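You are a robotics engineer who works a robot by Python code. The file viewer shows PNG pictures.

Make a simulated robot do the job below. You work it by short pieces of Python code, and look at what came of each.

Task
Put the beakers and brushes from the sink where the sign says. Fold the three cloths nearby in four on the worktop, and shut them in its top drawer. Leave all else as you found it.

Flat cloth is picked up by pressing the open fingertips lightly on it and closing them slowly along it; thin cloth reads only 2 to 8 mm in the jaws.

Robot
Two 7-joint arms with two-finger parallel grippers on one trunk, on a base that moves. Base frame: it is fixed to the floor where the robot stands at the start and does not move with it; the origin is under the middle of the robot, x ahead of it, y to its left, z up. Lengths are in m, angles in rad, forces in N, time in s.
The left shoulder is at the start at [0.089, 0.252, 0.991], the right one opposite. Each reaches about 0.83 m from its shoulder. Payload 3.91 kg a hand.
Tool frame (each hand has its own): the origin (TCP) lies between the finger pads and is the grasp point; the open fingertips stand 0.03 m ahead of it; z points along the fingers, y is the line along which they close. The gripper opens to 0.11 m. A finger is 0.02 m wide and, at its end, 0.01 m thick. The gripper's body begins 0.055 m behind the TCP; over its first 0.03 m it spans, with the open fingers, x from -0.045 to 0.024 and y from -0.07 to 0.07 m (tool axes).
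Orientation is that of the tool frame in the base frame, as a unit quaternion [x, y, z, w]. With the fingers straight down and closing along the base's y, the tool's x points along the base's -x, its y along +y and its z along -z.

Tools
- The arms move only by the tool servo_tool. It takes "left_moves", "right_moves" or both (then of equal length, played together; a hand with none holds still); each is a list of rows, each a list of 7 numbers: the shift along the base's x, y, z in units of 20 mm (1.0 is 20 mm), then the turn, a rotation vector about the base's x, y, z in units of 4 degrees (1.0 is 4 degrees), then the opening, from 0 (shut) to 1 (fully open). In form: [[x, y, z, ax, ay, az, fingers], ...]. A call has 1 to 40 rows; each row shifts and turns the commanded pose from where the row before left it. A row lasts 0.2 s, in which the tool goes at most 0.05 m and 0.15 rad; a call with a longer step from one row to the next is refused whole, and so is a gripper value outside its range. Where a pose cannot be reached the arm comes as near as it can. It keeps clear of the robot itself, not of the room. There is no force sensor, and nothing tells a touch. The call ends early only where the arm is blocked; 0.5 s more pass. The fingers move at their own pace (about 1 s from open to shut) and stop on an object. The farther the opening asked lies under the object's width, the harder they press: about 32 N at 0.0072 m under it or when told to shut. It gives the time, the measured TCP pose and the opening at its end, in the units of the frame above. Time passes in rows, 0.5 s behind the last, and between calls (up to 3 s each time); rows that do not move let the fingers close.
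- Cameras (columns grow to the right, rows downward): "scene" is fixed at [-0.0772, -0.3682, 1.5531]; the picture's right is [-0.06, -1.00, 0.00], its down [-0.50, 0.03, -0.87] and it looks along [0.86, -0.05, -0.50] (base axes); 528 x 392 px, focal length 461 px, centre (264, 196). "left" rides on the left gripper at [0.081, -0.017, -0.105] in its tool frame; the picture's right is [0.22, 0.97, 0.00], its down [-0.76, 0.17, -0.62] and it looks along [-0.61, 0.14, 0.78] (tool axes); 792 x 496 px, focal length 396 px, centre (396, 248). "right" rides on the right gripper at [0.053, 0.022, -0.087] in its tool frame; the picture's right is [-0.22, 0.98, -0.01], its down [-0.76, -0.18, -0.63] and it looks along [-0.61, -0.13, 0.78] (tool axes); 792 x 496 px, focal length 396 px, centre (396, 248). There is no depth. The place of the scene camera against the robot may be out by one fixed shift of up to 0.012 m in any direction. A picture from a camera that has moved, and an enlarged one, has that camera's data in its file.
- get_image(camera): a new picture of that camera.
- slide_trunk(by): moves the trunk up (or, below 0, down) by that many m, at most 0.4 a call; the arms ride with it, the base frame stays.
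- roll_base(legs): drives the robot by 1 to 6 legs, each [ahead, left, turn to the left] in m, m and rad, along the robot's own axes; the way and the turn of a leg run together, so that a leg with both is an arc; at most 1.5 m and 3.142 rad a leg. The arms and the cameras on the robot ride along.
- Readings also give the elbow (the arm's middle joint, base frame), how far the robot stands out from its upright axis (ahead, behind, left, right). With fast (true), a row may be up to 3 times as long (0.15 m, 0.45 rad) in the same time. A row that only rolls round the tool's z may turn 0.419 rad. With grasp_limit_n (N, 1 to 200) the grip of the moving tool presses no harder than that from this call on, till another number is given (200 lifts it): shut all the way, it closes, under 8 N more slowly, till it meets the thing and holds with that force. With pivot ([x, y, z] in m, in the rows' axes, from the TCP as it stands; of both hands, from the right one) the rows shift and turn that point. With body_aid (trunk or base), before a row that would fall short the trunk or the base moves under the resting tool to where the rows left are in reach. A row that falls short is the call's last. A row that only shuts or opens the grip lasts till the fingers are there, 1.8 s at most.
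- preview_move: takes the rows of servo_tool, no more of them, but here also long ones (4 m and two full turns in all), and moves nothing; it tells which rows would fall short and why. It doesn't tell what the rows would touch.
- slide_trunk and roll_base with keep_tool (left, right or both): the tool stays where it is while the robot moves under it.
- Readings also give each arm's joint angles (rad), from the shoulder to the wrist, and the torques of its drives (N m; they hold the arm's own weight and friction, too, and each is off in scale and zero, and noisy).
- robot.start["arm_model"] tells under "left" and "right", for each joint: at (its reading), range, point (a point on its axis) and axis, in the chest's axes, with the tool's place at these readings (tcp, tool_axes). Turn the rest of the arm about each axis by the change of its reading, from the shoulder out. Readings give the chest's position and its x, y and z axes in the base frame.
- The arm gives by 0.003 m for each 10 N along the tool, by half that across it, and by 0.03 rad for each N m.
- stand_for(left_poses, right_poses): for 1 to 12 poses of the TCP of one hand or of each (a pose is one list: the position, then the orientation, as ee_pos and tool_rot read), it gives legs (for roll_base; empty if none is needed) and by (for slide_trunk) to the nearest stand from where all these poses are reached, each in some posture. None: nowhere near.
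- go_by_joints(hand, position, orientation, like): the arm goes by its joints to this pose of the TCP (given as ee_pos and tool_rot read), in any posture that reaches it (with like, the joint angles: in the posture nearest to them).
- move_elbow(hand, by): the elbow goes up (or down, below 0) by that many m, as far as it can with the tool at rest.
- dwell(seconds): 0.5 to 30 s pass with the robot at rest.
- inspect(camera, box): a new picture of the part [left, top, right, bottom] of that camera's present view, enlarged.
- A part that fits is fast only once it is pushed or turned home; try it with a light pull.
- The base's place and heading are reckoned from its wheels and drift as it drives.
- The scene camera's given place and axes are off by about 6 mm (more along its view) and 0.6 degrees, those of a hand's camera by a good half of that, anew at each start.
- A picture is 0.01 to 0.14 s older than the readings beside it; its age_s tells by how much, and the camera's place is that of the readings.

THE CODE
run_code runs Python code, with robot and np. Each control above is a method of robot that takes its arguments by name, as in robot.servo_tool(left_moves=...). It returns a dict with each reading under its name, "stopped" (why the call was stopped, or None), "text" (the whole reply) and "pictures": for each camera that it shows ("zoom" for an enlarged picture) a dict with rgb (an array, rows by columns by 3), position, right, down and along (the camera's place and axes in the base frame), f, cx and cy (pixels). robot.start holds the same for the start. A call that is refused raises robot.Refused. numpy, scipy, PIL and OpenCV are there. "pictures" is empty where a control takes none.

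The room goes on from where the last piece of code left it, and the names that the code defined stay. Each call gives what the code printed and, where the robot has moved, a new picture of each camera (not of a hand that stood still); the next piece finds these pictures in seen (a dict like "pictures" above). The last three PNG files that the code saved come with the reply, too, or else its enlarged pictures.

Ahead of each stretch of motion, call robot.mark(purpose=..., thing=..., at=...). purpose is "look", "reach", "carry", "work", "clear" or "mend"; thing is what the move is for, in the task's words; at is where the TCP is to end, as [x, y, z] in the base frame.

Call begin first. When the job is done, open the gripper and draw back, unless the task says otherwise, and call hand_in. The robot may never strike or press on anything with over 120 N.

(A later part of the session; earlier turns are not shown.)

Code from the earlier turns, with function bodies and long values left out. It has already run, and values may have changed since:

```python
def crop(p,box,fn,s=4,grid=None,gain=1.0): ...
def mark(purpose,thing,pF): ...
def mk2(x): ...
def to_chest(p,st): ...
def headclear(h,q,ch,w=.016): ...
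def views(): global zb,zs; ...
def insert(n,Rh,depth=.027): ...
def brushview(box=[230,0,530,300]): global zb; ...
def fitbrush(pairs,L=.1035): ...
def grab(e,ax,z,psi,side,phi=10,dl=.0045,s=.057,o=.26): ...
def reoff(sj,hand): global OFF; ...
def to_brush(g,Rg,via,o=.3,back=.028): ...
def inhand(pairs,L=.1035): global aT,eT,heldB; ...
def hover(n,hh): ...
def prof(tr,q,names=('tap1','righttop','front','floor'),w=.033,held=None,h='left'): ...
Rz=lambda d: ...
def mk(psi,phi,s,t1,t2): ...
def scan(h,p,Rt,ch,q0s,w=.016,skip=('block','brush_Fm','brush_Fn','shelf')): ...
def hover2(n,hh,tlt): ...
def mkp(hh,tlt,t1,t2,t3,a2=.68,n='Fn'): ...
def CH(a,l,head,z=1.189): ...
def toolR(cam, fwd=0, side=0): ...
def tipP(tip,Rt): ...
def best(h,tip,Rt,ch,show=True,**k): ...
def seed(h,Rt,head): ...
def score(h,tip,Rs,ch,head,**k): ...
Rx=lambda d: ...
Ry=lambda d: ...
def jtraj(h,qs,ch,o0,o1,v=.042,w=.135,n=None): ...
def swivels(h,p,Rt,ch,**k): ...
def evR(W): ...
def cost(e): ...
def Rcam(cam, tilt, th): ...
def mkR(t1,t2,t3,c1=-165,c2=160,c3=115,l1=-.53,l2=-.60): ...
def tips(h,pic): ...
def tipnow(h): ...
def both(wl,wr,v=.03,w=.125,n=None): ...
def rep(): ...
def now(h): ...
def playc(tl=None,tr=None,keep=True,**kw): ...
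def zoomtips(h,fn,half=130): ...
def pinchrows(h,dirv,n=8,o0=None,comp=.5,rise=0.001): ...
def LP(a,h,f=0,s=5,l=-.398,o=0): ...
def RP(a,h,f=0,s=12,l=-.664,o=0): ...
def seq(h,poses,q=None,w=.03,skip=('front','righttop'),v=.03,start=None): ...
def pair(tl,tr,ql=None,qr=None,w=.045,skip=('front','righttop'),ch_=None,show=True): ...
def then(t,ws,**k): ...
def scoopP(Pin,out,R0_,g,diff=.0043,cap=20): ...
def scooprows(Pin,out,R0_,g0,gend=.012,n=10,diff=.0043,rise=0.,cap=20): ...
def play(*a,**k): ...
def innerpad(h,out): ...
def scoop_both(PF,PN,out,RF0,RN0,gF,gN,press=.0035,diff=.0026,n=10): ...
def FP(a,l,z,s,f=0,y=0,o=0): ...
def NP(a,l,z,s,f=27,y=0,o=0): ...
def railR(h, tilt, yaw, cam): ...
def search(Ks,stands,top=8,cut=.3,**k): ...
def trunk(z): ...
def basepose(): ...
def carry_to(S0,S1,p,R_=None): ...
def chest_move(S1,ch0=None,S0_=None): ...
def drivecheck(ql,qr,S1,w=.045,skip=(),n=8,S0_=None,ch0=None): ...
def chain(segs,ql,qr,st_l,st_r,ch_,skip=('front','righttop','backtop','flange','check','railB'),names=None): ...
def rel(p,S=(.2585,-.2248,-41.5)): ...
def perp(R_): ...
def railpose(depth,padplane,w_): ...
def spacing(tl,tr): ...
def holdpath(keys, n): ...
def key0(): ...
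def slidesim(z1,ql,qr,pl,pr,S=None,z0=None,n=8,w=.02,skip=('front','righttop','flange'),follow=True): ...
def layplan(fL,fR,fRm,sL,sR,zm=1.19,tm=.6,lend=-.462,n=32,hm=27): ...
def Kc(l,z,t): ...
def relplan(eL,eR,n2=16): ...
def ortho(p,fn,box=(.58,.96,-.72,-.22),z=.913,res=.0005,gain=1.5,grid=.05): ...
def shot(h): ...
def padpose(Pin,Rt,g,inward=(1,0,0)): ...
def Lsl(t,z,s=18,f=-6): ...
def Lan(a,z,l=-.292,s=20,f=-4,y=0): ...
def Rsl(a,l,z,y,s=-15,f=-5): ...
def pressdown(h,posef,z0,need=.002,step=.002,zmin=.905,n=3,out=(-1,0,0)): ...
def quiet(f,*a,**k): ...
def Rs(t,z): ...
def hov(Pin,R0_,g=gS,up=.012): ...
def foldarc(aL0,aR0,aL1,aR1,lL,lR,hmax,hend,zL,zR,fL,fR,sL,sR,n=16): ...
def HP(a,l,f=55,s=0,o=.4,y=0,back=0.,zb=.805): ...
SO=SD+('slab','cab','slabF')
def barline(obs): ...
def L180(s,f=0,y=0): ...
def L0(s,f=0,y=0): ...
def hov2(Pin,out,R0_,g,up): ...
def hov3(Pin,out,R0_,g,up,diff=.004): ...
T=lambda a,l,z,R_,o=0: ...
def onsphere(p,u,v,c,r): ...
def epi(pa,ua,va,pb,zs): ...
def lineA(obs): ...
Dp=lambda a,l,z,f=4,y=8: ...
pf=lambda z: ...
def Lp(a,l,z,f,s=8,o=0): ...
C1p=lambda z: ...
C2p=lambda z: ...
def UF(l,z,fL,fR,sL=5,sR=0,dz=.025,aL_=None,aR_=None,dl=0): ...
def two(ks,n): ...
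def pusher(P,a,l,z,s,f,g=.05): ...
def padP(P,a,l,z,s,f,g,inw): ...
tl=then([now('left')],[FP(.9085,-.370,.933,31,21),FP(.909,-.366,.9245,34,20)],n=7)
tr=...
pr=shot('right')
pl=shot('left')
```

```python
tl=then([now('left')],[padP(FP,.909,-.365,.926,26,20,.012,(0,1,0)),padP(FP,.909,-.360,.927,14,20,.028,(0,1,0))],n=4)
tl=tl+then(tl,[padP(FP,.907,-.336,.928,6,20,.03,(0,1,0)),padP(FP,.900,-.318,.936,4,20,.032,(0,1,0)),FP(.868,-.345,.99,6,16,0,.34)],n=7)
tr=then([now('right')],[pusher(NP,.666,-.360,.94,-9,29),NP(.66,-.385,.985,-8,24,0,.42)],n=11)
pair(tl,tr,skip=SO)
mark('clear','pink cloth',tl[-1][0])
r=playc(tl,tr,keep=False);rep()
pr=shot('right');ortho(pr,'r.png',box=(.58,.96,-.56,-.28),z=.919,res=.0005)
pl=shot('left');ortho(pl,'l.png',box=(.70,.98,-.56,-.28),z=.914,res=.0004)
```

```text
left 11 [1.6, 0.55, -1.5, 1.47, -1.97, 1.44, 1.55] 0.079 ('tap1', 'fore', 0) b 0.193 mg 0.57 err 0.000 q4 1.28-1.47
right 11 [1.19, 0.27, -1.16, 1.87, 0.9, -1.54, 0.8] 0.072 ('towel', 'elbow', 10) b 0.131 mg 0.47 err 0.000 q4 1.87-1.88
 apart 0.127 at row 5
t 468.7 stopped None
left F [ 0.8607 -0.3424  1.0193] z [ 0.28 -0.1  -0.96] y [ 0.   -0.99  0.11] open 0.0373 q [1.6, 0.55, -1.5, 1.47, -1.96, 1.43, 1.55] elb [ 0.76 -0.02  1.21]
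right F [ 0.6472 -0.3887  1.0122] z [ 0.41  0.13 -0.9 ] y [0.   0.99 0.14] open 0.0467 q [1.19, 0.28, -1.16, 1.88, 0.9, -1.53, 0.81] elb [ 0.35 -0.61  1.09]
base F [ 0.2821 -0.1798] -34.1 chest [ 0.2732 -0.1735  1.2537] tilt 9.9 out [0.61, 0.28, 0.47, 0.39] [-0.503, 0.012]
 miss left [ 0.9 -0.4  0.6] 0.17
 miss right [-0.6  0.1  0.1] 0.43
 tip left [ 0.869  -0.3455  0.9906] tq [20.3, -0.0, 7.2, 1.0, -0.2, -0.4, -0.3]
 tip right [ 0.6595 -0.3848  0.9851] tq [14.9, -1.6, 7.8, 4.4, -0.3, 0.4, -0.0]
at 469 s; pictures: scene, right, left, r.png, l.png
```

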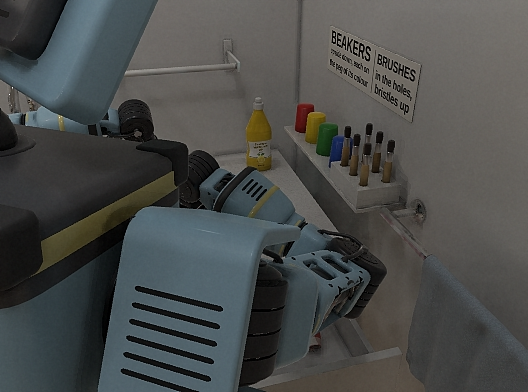

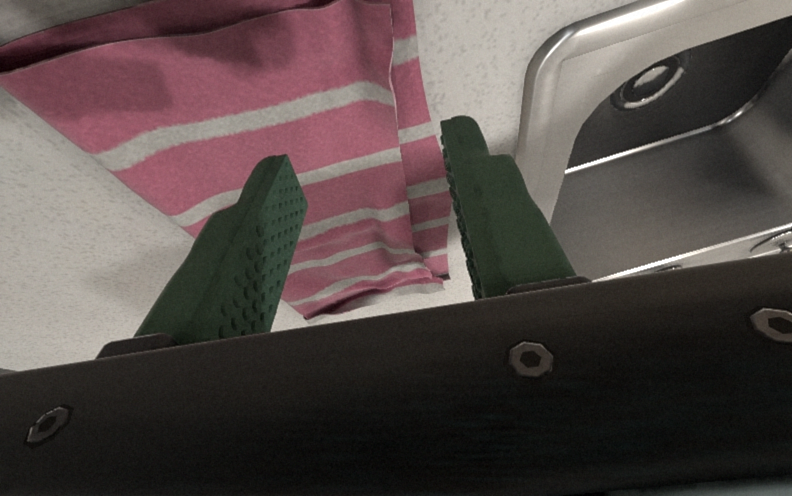

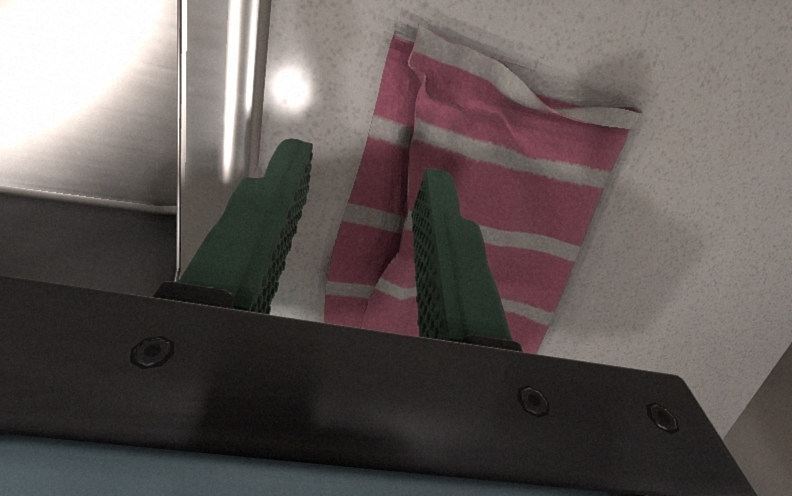

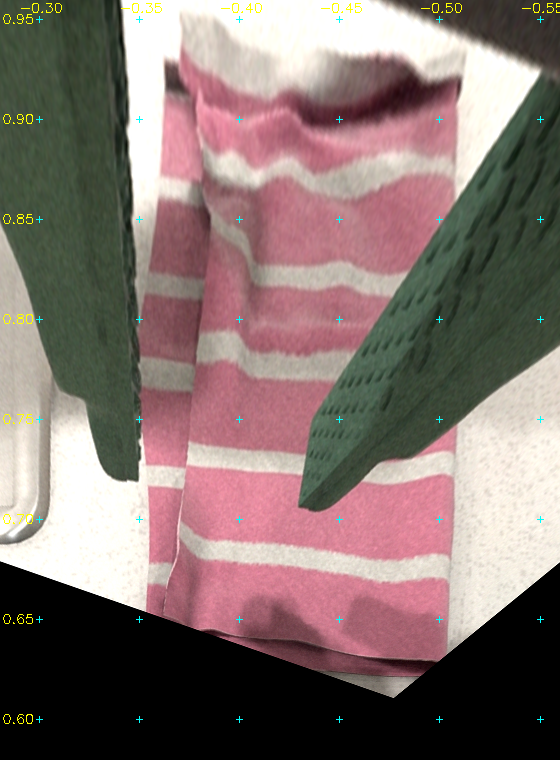

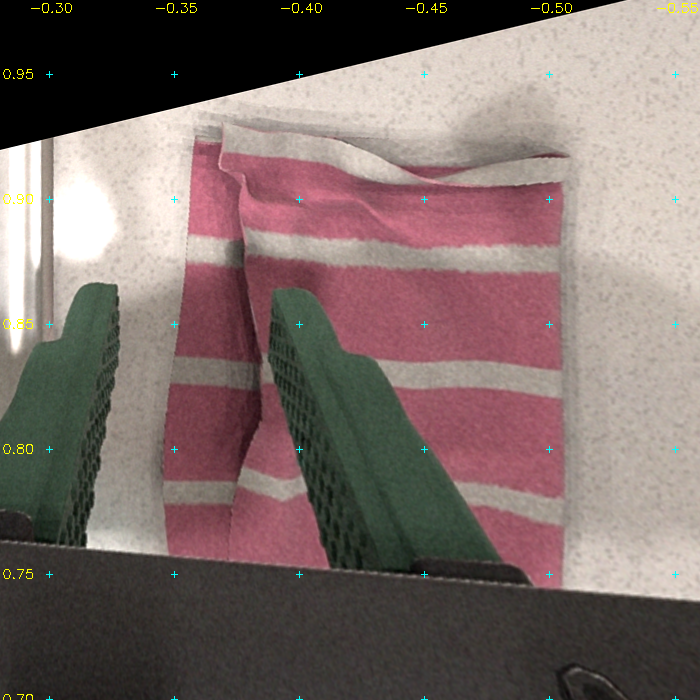

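```python
RL2=toolR(-90,0,20);RR2=toolR(-90,0,-14)
PL=np.array([.671,-.374,.9135]);PR=np.array([.654,-.488,.921]);gL,gR=.046,.040
for fR in(0,8):
  RR2=toolR(-90,fR,-14)
  tl,tr=both([T(.80,-.325,1.0,toolR(-40,8,16),.4),T(.69,-.35,.98,toolR(-85,0,20),gL/.11),hov(PL,RL2,gL,.022)],[T(.645,-.46,.99,toolR(-130,16,-12),.4),T(.635,-.492,.965,toolR(-92,fR+2,-14),gR/.11),hov(PR,RR2,gR,.022)])
  o=pair(tl,tr,skip=SO)
  a,b=both([hov(PL,RL2,gL,0)],[hov(PR,RR2,gR,0)],n=2)
  wl=[];wr=[]
  for u,hh in[(.03,.30),(.17,.72),(.42,1.),(.70,.86),(.90,.50),(1.,.2)]:
    wl.append(T(.668+.235*u,-.374,.915+.1*hh,toolR(-90,30*u,20)));wr.append(T(.652+.24*u,-.488,.92+.1*hh,toolR(-90,fR+(36-fR)*u,-14+4*u)))
  a=then([a[-1]],wl,n=16);b=then([b[-1]],wr,n=16)
  pair(a,b,o['left']['q'],o['right']['q'],skip=SO)
```

```text
left 16 [1.5, 0.55, -1.64, 1.99, -2.06, 1.2, 0.53] 0.081 ('dL', 'hand', 15) b 0.168 mg 0.52 err 0.000 q4 1.51-2.00
right 16 [1.35, 0.42, -1.29, 1.53, 1.4, -1.5, -1.13] 0.033 ('towel', 'elbow', 8) b 0.156 mg 0.45 err 0.000 q4 1.52-1.88
 apart 0.054 at row 15
left 16 [1.56, 0.59, -1.7, 1.5, -2.29, 0.99, 0.1] 0.069 ('dL', 'hand', 0) b 0.176 mg 0.56 err 0.000 q4 1.50-1.95
right 16 [1.48, -0.29, -1.13, 0.19, 1.35, -0.83, -1.91] 0.045 ('towel', 'elbow', 0) b 0.116 mg 0.11 err 0.001 q4 0.19-1.45
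 apart 0.046 at row 15
left 16 [1.5, 0.55, -1.64, 1.99, -2.06, 1.2, 0.53] 0.081 ('dL', 'hand', 15) b 0.168 mg 0.52 err 0.000 q4 1.51-2.00
right 16 [1.31, 0.49, -1.27, 1.65, 1.32, -1.39, -1.11] 0.024 ('towel', 'elbow', 15) b 0.156 mg 0.48 err 0.000 q4 1.65-1.88
 apart 0.060 at row 15
left 16 [1.56, 0.59, -1.7, 1.5, -2.29, 0.99, 0.1] 0.069 ('dL', 'hand', 0) b 0.176 mg 0.56 err 0.000 q4 1.50-1.95
right 16 [1.47, -0.29, -1.12, 0.19, 1.34, -0.83, -1.91] 0.029 ('towel', 'elbow', 0) b 0.116 mg 0.11 err 0.001 q4 0.19-1.59
 apart 0.046 at row 15
at 469 s; pictures: none, as the robot has not moved
```

```python
RR2=toolR(-90,0,-14)
tl,tr=both([T(.80,-.325,1.0,toolR(-40,8,16),.4),T(.69,-.35,.98,toolR(-85,0,20),gL/.11),hov(PL,RL2,gL,.022)],[T(.645,-.46,.99,toolR(-130,16,-12),.4),T(.635,-.492,.965,toolR(-92,2,-14),gR/.11),hov(PR,RR2,gR,.022)])
o=pair(tl,tr,skip=SO)
for fe,se,sle in((36,0,24),(44,-10,20),(44,0,24),(40,5,28),(48,-4,22)):
  a,b=both([hov(PL,RL2,gL,0)],[hov(PR,RR2,gR,0)],n=2)
  wl=[];wr=[]
  for u,hh in[(.03,.30),(.17,.72),(.42,1.),(.70,.86),(.90,.50),(1.,.2),(1.12,.2)]:
    uu=min(u,1)
    wl.append(T(.668+.235*u,-.374,.915+.1*hh,toolR(-90,30*uu,20+(sle-20)*uu)));wr.append(T(.652+.24*u,-.488,.92+.1*hh,toolR(-90,fe*uu,-14+(se+14)*uu)))
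  a=then([a[-1]],wl,n=16);b=then([b[-1]],wr,n=16);print(fe,se,sle)
  pair(a,b,o['left']['q'],o['right']['q'],skip=SO)
```

```text
left 16 [1.5, 0.55, -1.64, 1.99, -2.06, 1.2, 0.53] 0.081 ('dL', 'hand', 15) b 0.168 mg 0.52 err 0.000 q4 1.51-2.00
right 16 [1.35, 0.42, -1.29, 1.53, 1.4, -1.5, -1.13] 0.033 ('towel', 'elbow', 8) b 0.156 mg 0.45 err 0.000 q4 1.52-1.88
 apart 0.054 at row 15
36 0 24
left 16 [1.54, 0.61, -1.68, 1.42, -2.25, 0.87, 0.0] 0.070 ('dL', 'hand', 0) b 0.176 mg 0.55 err 0.000 q4 1.42-1.95
right 16 [1.51, -0.24, -1.56, 0.4, 1.35, -0.73, -1.46] 0.046 ('towel', 'elbow', 0) b 0.120 mg 0.16 err 0.022 q4 0.40-1.45
 apart 0.039 at row 13
44 -10 20
left 16 [1.56, 0.57, -1.7, 1.39, -2.23, 0.94, 0.01] 0.070 ('dL', 'hand', 0) b 0.176 mg 0.56 err 0.000 q4 1.39-1.95
right 16 [1.4, -0.21, -1.13, 0.37, 1.29, -0.68, -1.84] 0.046 ('towel', 'elbow', 0) b 0.116 mg 0.12 err 0.013 q4 0.20-1.45
 apart 0.052 at row 5
44 0 24
left 16 [1.54, 0.61, -1.68, 1.42, -2.25, 0.87, 0.0] 0.070 ('dL', 'hand', 0) b 0.176 mg 0.55 err 0.000 q4 1.42-1.95
right 16 [1.45, -0.34, -1.21, 0.19, 1.15, -0.61, -1.68] 0.046 ('towel', 'elbow', 0) b 0.108 mg 0.06 err 0.002 q4 0.19-1.45
 apart 0.047 at row 11
40 5 28
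left 16 [1.52, 0.65, -1.66, 1.44, -2.26, 0.79, -0.01] 0.070 ('dL', 'hand', 0) b 0.176 mg 0.53 err 0.000 q4 1.44-1.95
right 16 [1.47, -0.37, -1.32, 0.19, 1.06, -0.68, -1.5] 0.046 ('towel', 'elbow', 0) b 0.104 mg 0.03 err 0.008 q4 0.19-1.45
 apart 0.045 at row 15
48 -4 22
left 16 [1.55, 0.59, -1.69, 1.41, -2.24, 0.9, 0.01] 0.070 ('dL', 'hand', 0) b 0.176 mg 0.56 err 0.000 q4 1.41-1.95
right 16 [1.39, -0.23, -1.2, 0.37, 1.17, -0.58, -1.69] 0.046 ('towel', 'elbow', 0) b 0.119 mg 0.17 err 0.000 q4 0.37-1.45
 apart 0.050 at row 5
at 469 s; pictures: none, as the robot has not moved
```

```python
RR2=toolR(-90,0,-14)
tl,tr=both([T(.80,-.325,1.0,toolR(-40,8,16),.4),T(.69,-.35,.98,toolR(-85,0,20),gL/.11),hov(PL,RL2,gL,.022)],[T(.645,-.46,.99,toolR(-130,16,-12),.4),T(.635,-.492,.965,toolR(-92,2,-14),gR/.11),hov(PR,RR2,gR,.022)])
mark('reach','pink cloth near edge',tl[-1][0])
r=playc(tl,tr);rep()
pr=shot('right');ortho(pr,'r.png',box=(.56,.76,-.58,-.32),z=.918,res=.0003)
pl=shot('left');ortho(pl,'l.png',box=(.56,.76,-.54,-.28),z=.912,res=.0003)
```

```text
t 472.3 stopped None
left F [ 0.6459 -0.364   0.963 ] z [ 0.05 -0.34 -0.94] y [-1.   -0.   -0.05] open 0.0453 q [1.5, 0.55, -1.64, 1.99, -2.06, 1.2, 0.53] elb [ 0.75 -0.02  1.18]
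right F [ 0.6327 -0.4951  0.9709] z [ 0.06  0.24 -0.97] y [-1.   -0.01 -0.06] open 0.0408 q [1.34, 0.41, -1.27, 1.53, 1.38, -1.52, -1.13] elb [ 0.33 -0.65  1.13]
base F [ 0.2821 -0.1798] -34.1 chest [ 0.2732 -0.1735  1.2537] tilt 9.9 out [0.54, 0.28, 0.46, 0.44] [-0.503, 0.012]
 miss left [-0.7 -0.3  0.5] 0.18
 miss right [0.4 0.2 0. ] 0.52
 tip left [ 0.6473 -0.3742  0.9348] tq [16.2, 0.2, 7.2, 2.4, -0.1, -0.7, -0.4]
 tip right [ 0.6344 -0.488   0.9418] tq [17.5, 0.1, 8.2, 3.6, 0.1, 0.2, 0.0]
at 472 s; pictures: scene, right, left, r.png, l.png
```

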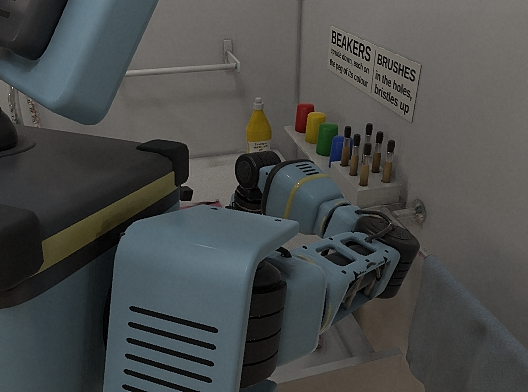

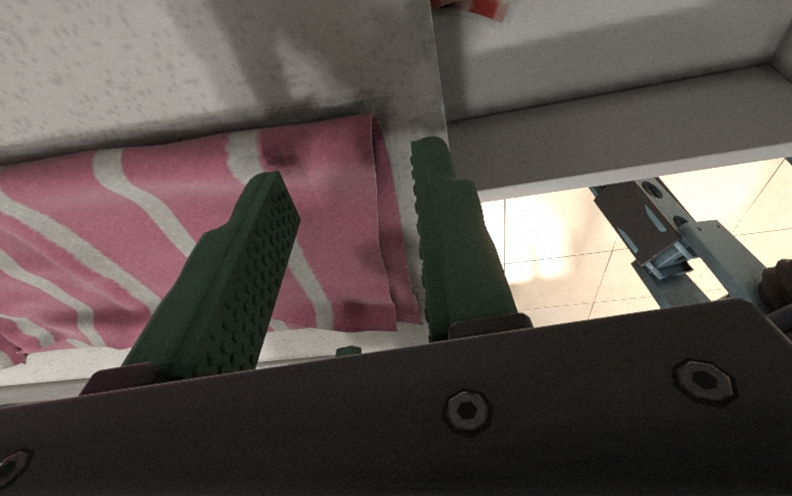

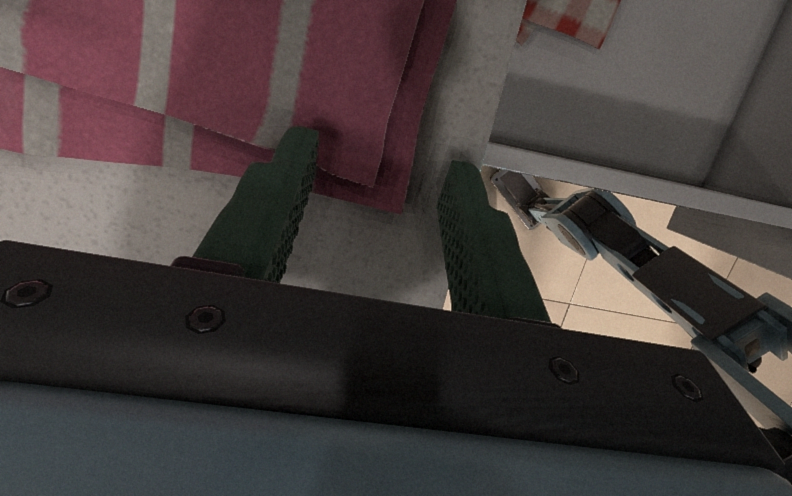

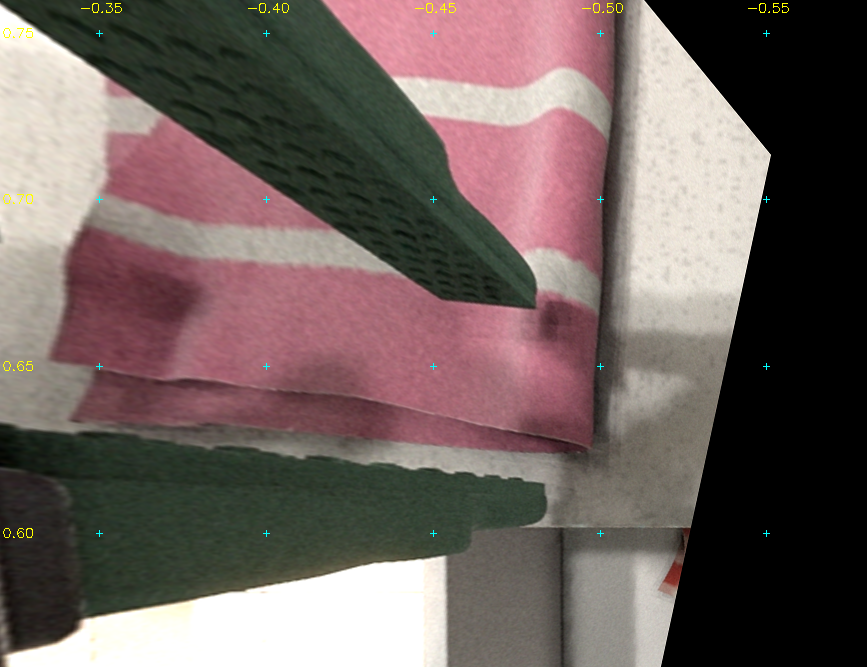

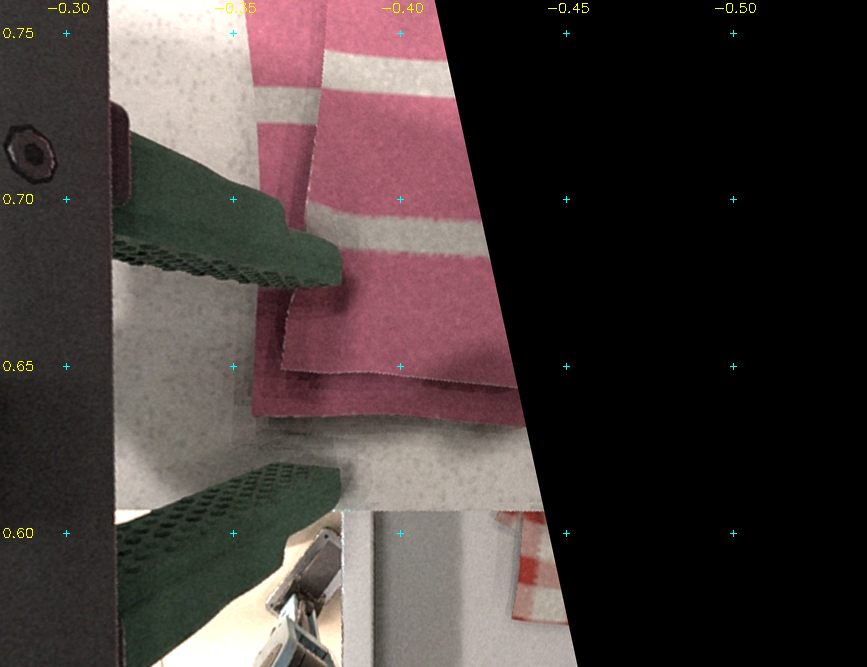

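```python
PL=np.array([.672,-.379,.9135]);PR=np.array([.656,-.485,.921])
tl,tr=both([hov(PL,RL2,gL,-.0012)],[hov(PR,RR2,gR,-.0012)],n=4)
r=playc(tl,tr);rep()
zl=zoomtips('left','zl.png',150);zr=zoomtips('right','zr.png',150)
```

```text
t 473.4 stopped None
left F [ 0.6475 -0.3688  0.9406] z [ 0.05 -0.34 -0.94] y [-1.   -0.   -0.05] open 0.0451 q [1.46, 0.53, -1.66, 1.94, -2.09, 1.16, 0.52] elb [ 0.75 -0.02  1.17]
right F [ 0.6347 -0.4929  0.9491] z [ 0.06  0.24 -0.97] y [-1.   -0.   -0.06] open 0.0408 q [1.31, 0.4, -1.28, 1.5, 1.35, -1.49, -1.15] elb [ 0.33 -0.64  1.12]
base F [ 0.2821 -0.1798] -34.1 chest [ 0.273  -0.173   1.2539] tilt 9.8 out [0.54, 0.28, 0.46, 0.43] [-0.503, 0.012]
 miss left [-0.1 -0.   1.3] 0.16
 miss right [ 0.4 -0.6  1.4] 0.48
 tip left [ 0.6489 -0.379   0.9125] tq [15.0, 0.7, 6.0, 1.7, -0.0, -0.5, -0.4]
 tip right [ 0.6365 -0.4858  0.92  ] tq [15.9, -0.8, 7.1, 3.2, 0.1, 0.1, -0.1]
at 473 s; pictures: scene, right, left, zl.png, zr.png
```

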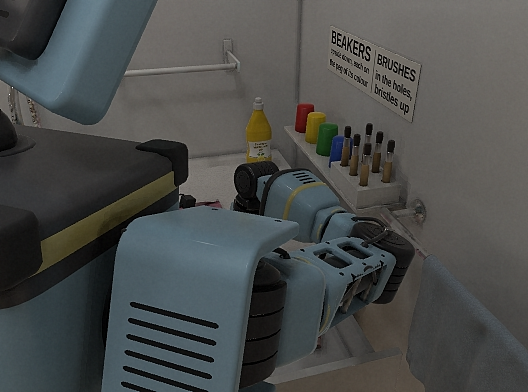

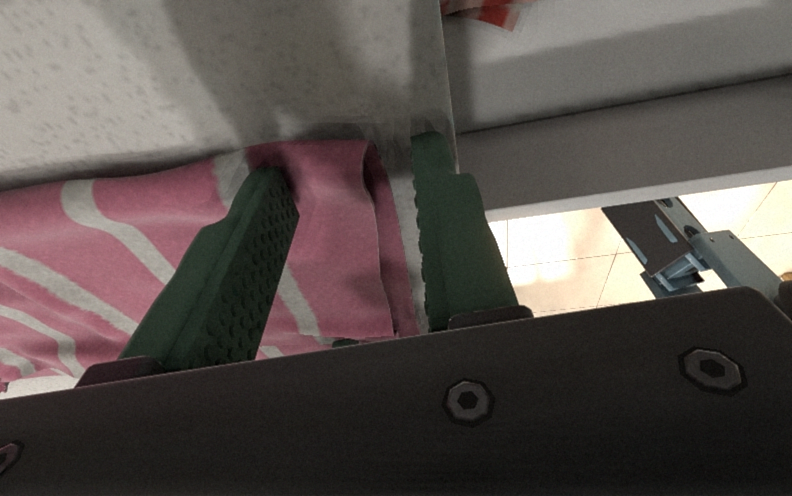

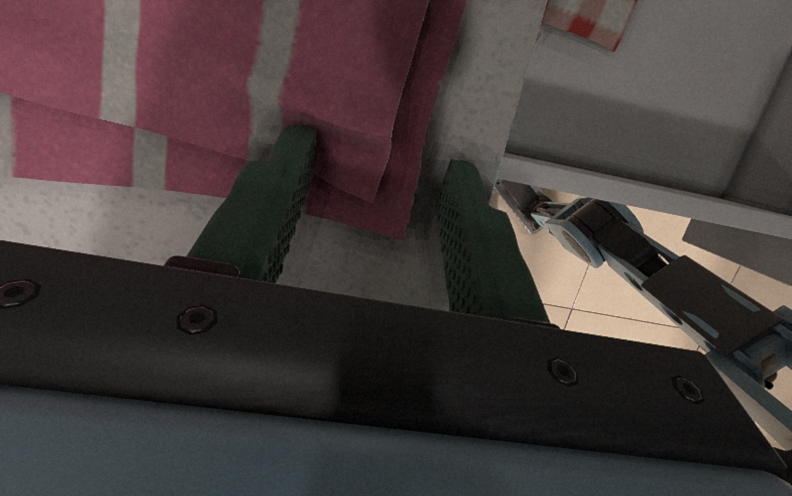

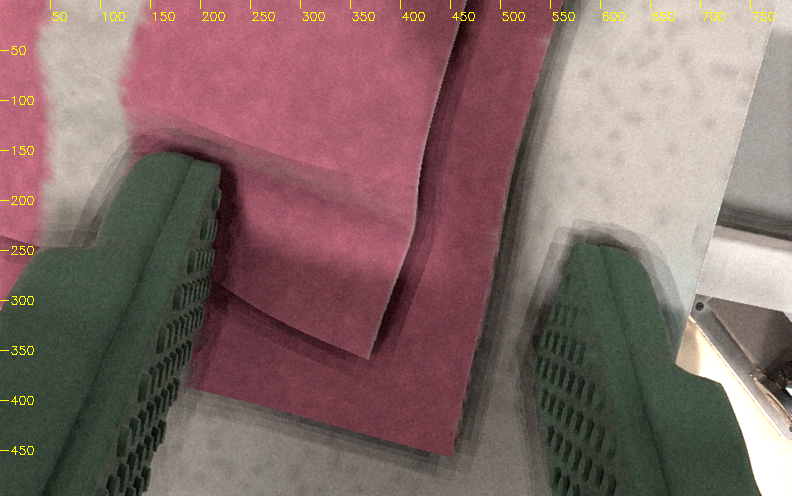

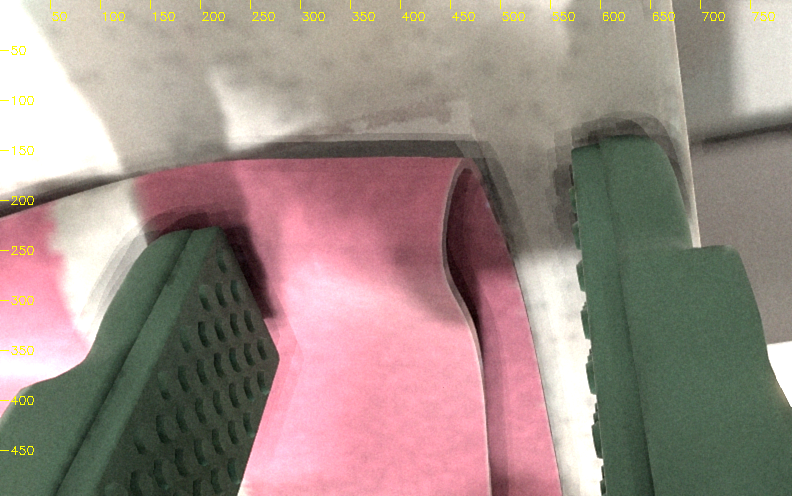

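```python
tl,tr=scoop_both(PL,PR,(-1,0,0),RL2,RR2,gL,gR,press=.0027)
mark('work','pink cloth near edge',tl[-1][0])
r=playc(tl,tr);rep()
zl=zoomtips('left','zl.png',150);zr=zoomtips('right','zr.png',150)
```

```text
t 476.3 stopped None
left F [ 0.6613 -0.3693  0.9413] z [ 0.21 -0.35 -0.91] y [-0.98  0.   -0.22] open 0.0027 q [1.48, 0.51, -1.7, 1.98, -2.27, 1.24, 0.58] elb [ 0.75 -0.03  1.17]
right F [ 0.6458 -0.492   0.9495] z [ 0.22  0.24 -0.95] y [-0.97 -0.01 -0.22] open 0.0024 q [1.28, 0.45, -1.28, 1.58, 1.28, -1.34, -1.16] elb [ 0.32 -0.65  1.12]
base F [ 0.2822 -0.1798] -34.1 chest [ 0.2727 -0.173   1.2535] tilt 9.9 out [0.54, 0.28, 0.45, 0.45] [-0.503, 0.012]
 miss left [-0.7 -0.5  3.3] 0.66
 miss right [0.  0.3 3.1] 0.59
 tip left [ 0.6675 -0.3798  0.9139] tq [14.4, 0.1, 4.4, 1.9, -0.1, 0.0, -0.3]
 tip right [ 0.6523 -0.4847  0.9211] tq [14.1, 1.0, 6.5, 2.4, -0.4, 0.2, -0.0]
at 476 s; pictures: scene, right, left, zl.png, zr.png
```

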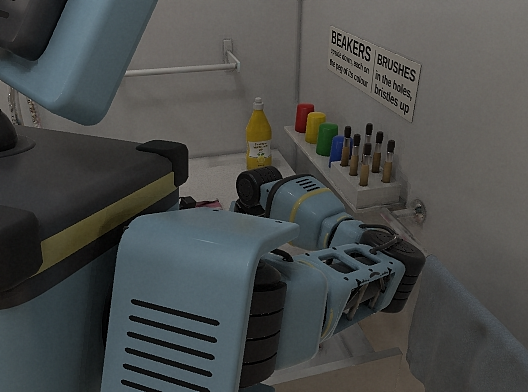

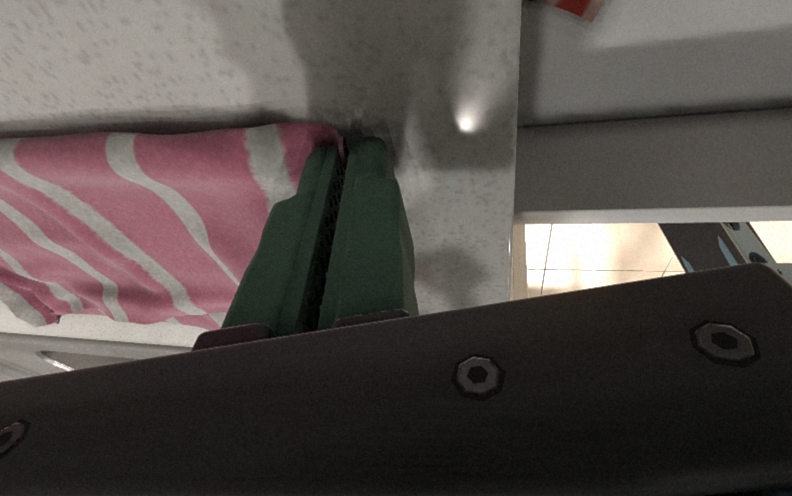

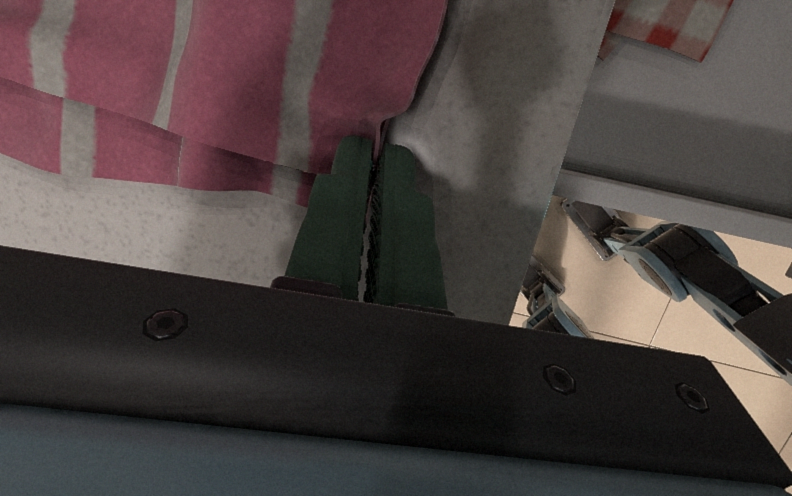

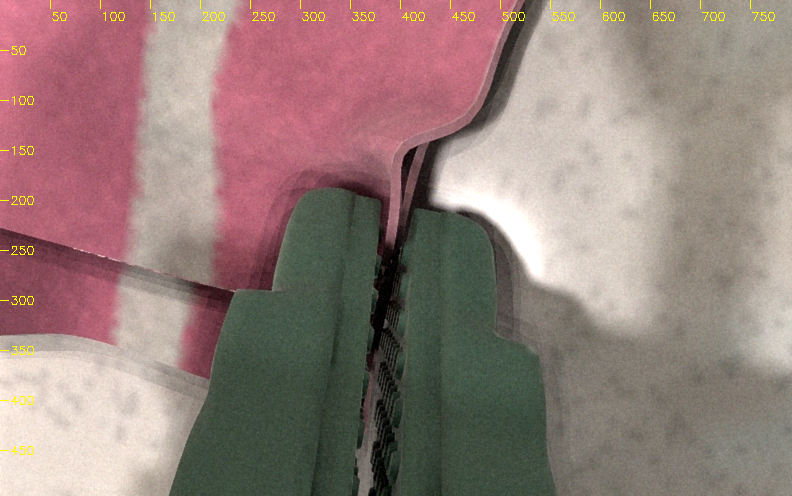

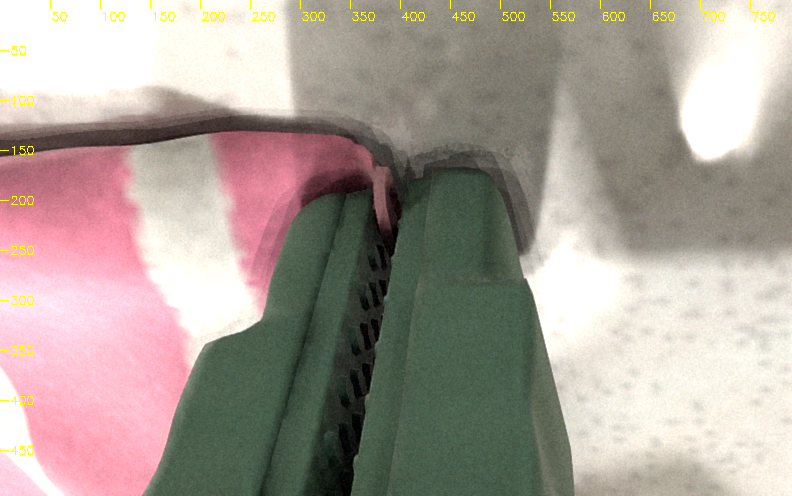

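```python
wl=[T(.657,-.379,.930,toolR(-90,8,20)),T(.637,-.379,.950,toolR(-90,4,20)),T(.648,-.379,.985,toolR(-90,3,20)),T(.700,-.379,1.012,toolR(-90,8,20)),T(.760,-.379,1.012,toolR(-90,15,20))]
wr=[T(.641,-.485,.936,toolR(-90,8,-14)),T(.621,-.485,.956,toolR(-90,3,-14)),T(.633,-.485,.991,toolR(-90,2,-14)),T(.686,-.485,1.018,toolR(-90,9,-13)),T(.747,-.485,1.018,toolR(-90,19,-11))]
tl,tr=both(wl,wr,n=13);o=pair(tl,tr,skip=SO);print(spacing(tl,tr))
if o['right']['d']>.015 and o['dd']>.02:
    mark('work','pink cloth',tl[-1][0])
    r=playc(tl,tr);rep()
    pr=shot('right');ortho(pr,'r.png',box=(.66,.96,-.58,-.30),z=.918,res=.0004)
    pl=shot('left');ortho(pl,'l.png',box=(.66,.96,-.56,-.28),z=.913,res=.0004)
```

```text
left 13 [1.66, 0.61, -1.58, 1.86, -2.0, 1.27, 0.29] 0.061 ('dL', 'hand', 0) b 0.162 mg 0.49 err 0.000 q4 1.86-2.02
right 13 [1.48, 0.24, -1.23, 1.3, 1.3, -1.38, -1.21] 0.033 ('towel', 'elbow', 0) b 0.164 mg 0.40 err 0.000 q4 1.30-1.59
 apart 0.041 at row 12
(np.float64(0.1069), np.float64(0.1075))
t 479.3 stopped None
left F [ 0.7534 -0.3691  1.039 ] z [ 0.24 -0.34 -0.91] y [-0.97 -0.   -0.26] open 0.0024 q [1.66, 0.61, -1.59, 1.86, -2.0, 1.26, 0.3] elb [ 0.76 -0.    1.23]
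right F [ 0.7383 -0.4909  1.0463] z [ 0.32  0.19 -0.93] y [-0.95 -0.   -0.33] open 0.0022 q [1.48, 0.24, -1.23, 1.3, 1.3, -1.38, -1.21] elb [ 0.39 -0.62  1.18]
base F [ 0.2822 -0.1798] -34.1 chest [ 0.2735 -0.1734  1.2536] tilt 9.9 out [0.61, 0.28, 0.48, 0.38] [-0.503, 0.012]
 miss left [ 0.7 -0.4 -0.2] 0.16
 miss right [ 0.9 -0.2  0.5] 0.16
 tip left [ 0.7606 -0.3794  1.0118] tq [18.0, 1.1, 7.2, 1.2, -0.2, -0.1, -0.2]
 tip right [ 0.748  -0.4853  1.0185] tq [18.9, 0.7, 7.9, 2.9, -0.5, 0.3, -0.0]
at 480 s; pictures: scene, right, left, r.png, l.png
```

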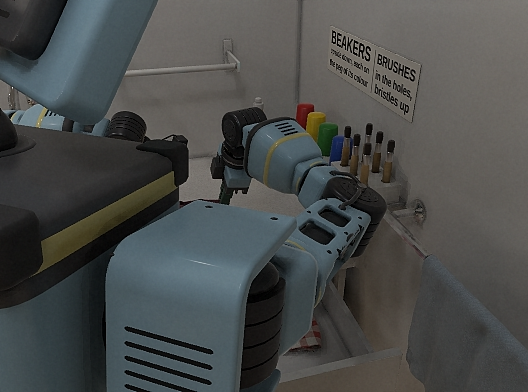

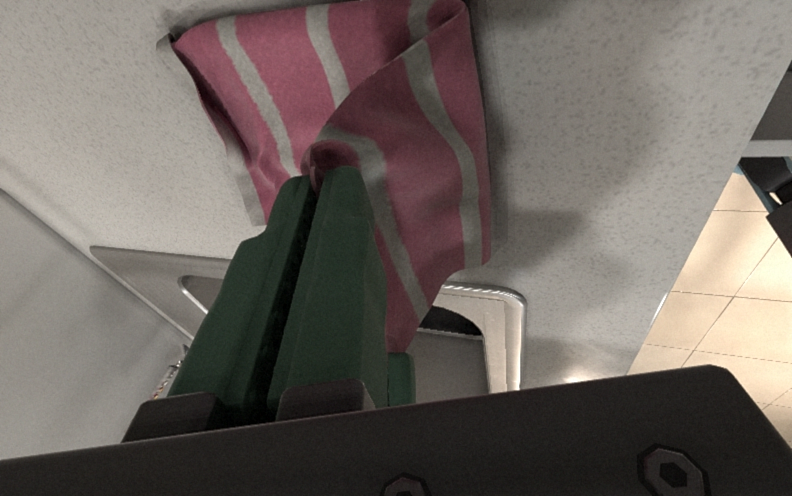

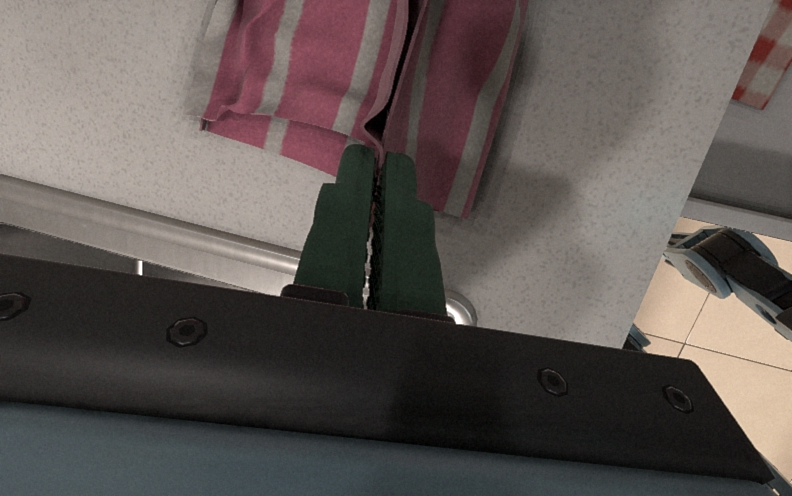

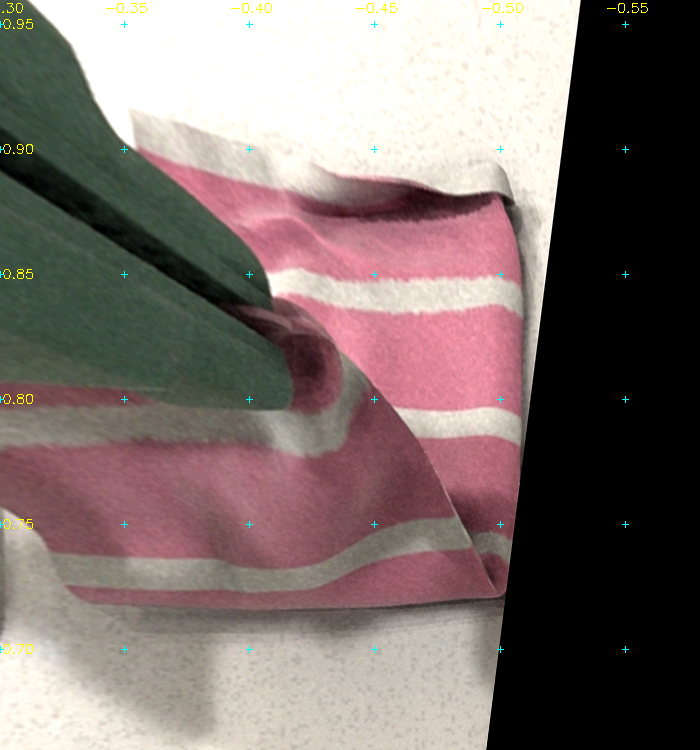

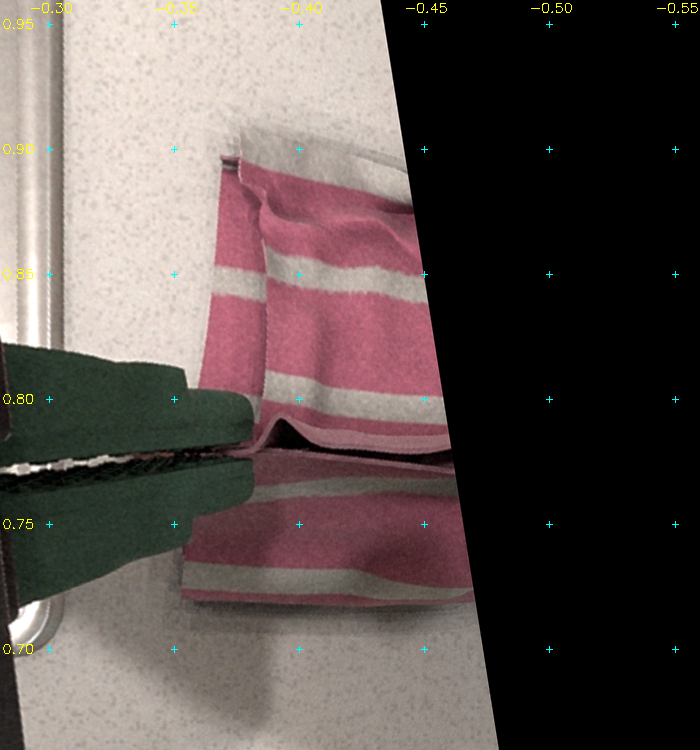

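```python
wl=[T(.805,-.382,.996,toolR(-90,21,20)),T(.848,-.386,.963,toolR(-90,26,20)),T(.870,-.387,.932,toolR(-90,28,20))]
wr=[T(.792,-.487,1.002,toolR(-90,27,-10)),T(.835,-.490,.969,toolR(-90,33,-9)),T(.857,-.491,.938,toolR(-90,37,-9))]
tl,tr=both(wl,wr,n=8);o=pair(tl,tr,skip=SO);print(spacing(tl,tr))
if o['right']['d']>.015 and o['dd']>.02:
    r=playc(tl,tr);rep()
    pr=shot('right');ortho(pr,'r.png',box=(.68,.96,-.58,-.30),z=.922,res=.0004)
    pl=shot('left');ortho(pl,'l.png',box=(.68,.96,-.56,-.28),z=.916,res=.0004)
```

```text
left 8 [1.55, 0.56, -1.7, 1.56, -2.29, 1.04, 0.17] 0.105 ('tap1', 'fore', 7) b 0.203 mg 0.57 err 0.000 q4 1.56-1.84
right 8 [1.36, 0.02, -1.24, 0.85, 1.15, -0.88, -1.48] 0.086 ('towel', 'elbow', 0) b 0.137 mg 0.43 err 0.000 q4 0.85-1.28
 apart 0.037 at row 4
(np.float64(0.1049), np.float64(0.1068))
t 481.8 stopped None
left F [ 0.8572 -0.3773  0.957 ] z [ 0.44 -0.34 -0.83] y [-0.89  0.   -0.46] open 0.0024 q [1.56, 0.56, -1.7, 1.55, -2.28, 1.04, 0.17] elb [ 0.76 -0.01  1.19]
right F [ 0.8398 -0.4959  0.9621] z [ 0.59  0.15 -0.79] y [-0.8  -0.01 -0.6 ] open 0.0022 q [1.36, 0.02, -1.23, 0.85, 1.13, -0.89, -1.48] elb [ 0.42 -0.55  1.13]
base F [ 0.2821 -0.1798] -34.1 chest [ 0.2737 -0.1737  1.2531] tilt 10.1 out [0.68, 0.28, 0.47, 0.32] [-0.503, 0.012]
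 miss left [ 0.5 -0.5  0.1] 0.37
 miss right [ 0.6 -0.2  0.4] 0.35
 tip left [ 0.8703 -0.3875  0.932 ] tq [19.0, 0.6, 7.5, 1.5, -0.3, -0.5, -0.4]
 tip right [ 0.8576 -0.4913  0.9384] tq [19.5, -2.1, 5.9, 4.1, -0.0, 0.6, -0.1]
at 482 s; pictures: scene, right, left, r.png, l.png
```

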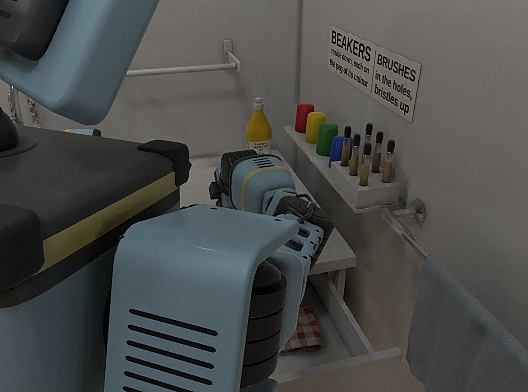

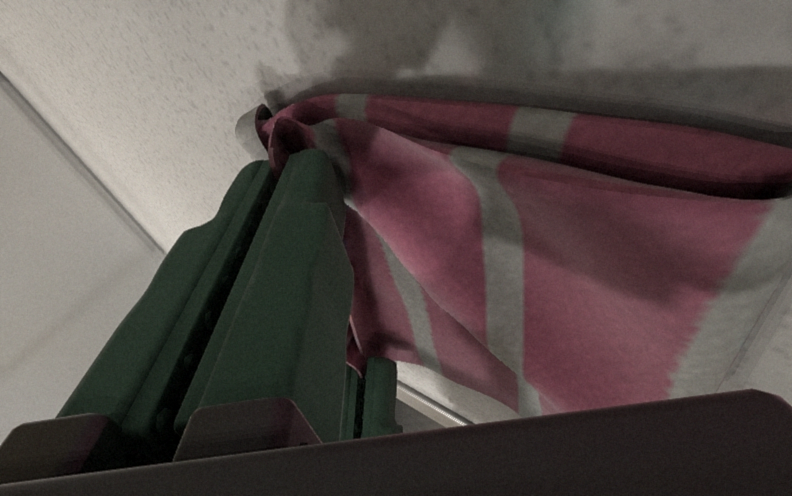

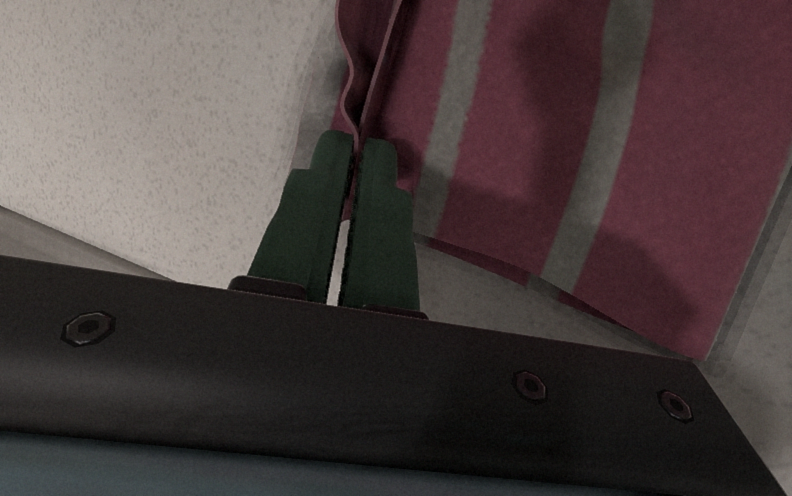

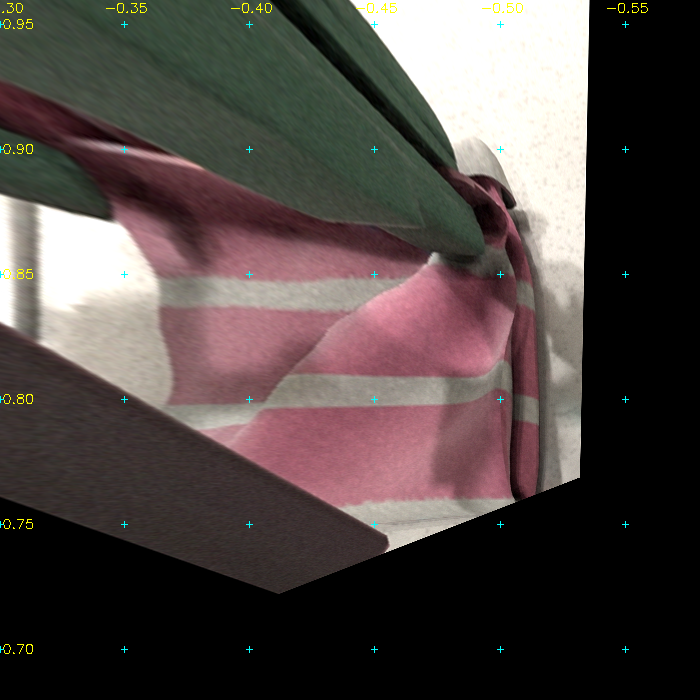

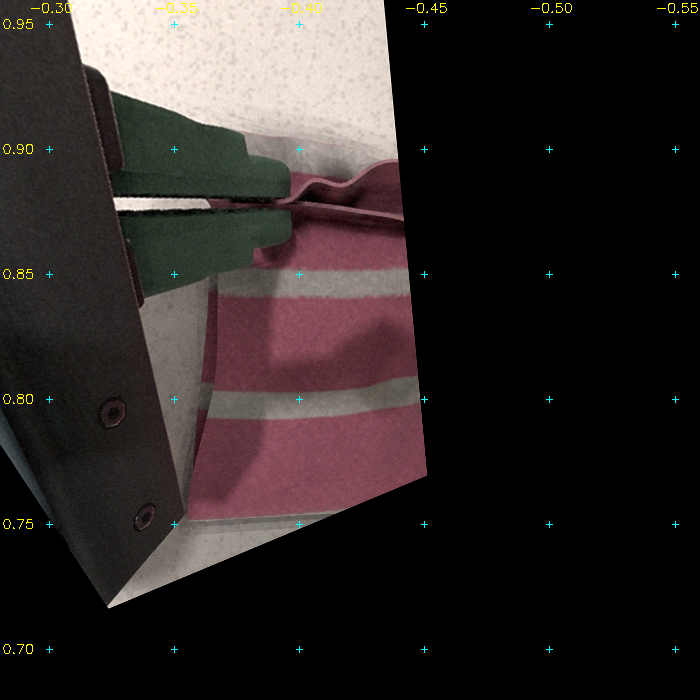

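```python
def nearpad(a,l,z,Rt,g): return (padpose([a,l,z],Rt,g,(-1,0,0)),Rt,g/.11)
gO=.0275
tl,tr=both([nearpad(.869,-.387,.9315,toolR(-90,26,20),gO)],[nearpad(.856,-.491,.9375,toolR(-90,36,-9),gO)],n=3)
RL2=toolR(-90,0,21);RR2=toolR(-90,4,-15)
PL=np.array([.786,-.396,.9165]);PR=np.array([.780,-.494,.924]);gL=gR=.048
tl+=then(tl,[nearpad(.897,-.387,.934,toolR(-90,26,20),gO),nearpad(.899,-.385,.955,toolR(-90,26,20),gO),T(.86,-.385,.99,toolR(-90,18,20),.33),T(.79,-.392,.985,toolR(-90,6,21),.42),hov(PL,RL2,gL,.04)],n=14)
tr+=then(tr,[nearpad(.882,-.491,.940,toolR(-90,39,-9),gO),nearpad(.882,-.491,.961,toolR(-90,39,-9),gO),T(.845,-.493,.996,toolR(-90,28,-11),.33),T(.782,-.494,.992,toolR(-90,12,-14),.42),hov(PR,RR2,gR,.04)],n=14)
o=pair(tl,tr,skip=SO)
if o['right']['d']>.015 and o['dd']>.02 and o['right']['err']<.002:
    mark('clear','pink cloth',tl[-1][0])
    r=playc(tl,tr);rep()
    pr=shot('right');ortho(pr,'r.png',box=(.68,.96,-.58,-.30),z=.922,res=.0004)
    pl=shot('left');ortho(pl,'l.png',box=(.68,.96,-.56,-.28),z=.916,res=.0004)
```

```text
left 17 [1.57, 0.57, -1.59, 1.66, -1.83, 1.11, 0.14] 0.087 ('tap1', 'fore', 6) b 0.202 mg 0.60 err 0.000 q4 1.41-1.66
right 17 [1.46, 0.06, -1.2, 0.86, 1.37, -1.48, -1.45] 0.103 ('block', 'fore', 16) b 0.129 mg 0.26 err 0.000 q4 0.52-0.86
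 apart 0.039 at row 0
t 486.1 stopped None
left F [ 0.7608 -0.3857  0.9828] z [ 0.04 -0.36 -0.93] y [-1.    0.   -0.05] open 0.0478 q [1.56, 0.57, -1.59, 1.65, -1.83, 1.11, 0.13] elb [ 0.76 -0.01  1.2 ]
right F [ 0.7527 -0.5027  0.9914] z [ 0.12  0.26 -0.96] y [-0.99 -0.   -0.12] open 0.0482 q [1.46, 0.06, -1.21, 0.85, 1.37, -1.48, -1.46] elb [ 0.42 -0.57  1.17]
base F [ 0.2822 -0.1798] -34.1 chest [ 0.2732 -0.1734  1.2537] tilt 9.9 out [0.64, 0.28, 0.47, 0.33] [-0.503, 0.012]
 miss left [ 0.1 -0.4 -0.5] 0.17
 miss right [ 0.1 -0.9 -0.2] 0.25
 tip left [ 0.7621 -0.3964  0.9548] tq [19.0, 0.4, 7.6, 1.5, 0.0, -0.6, -0.3]
 tip right [ 0.7562 -0.495   0.9626] tq [20.3, -2.2, 6.3, 3.5, 0.1, 0.1, -0.0]
at 486 s; pictures: scene, right, left, r.png, l.png
```

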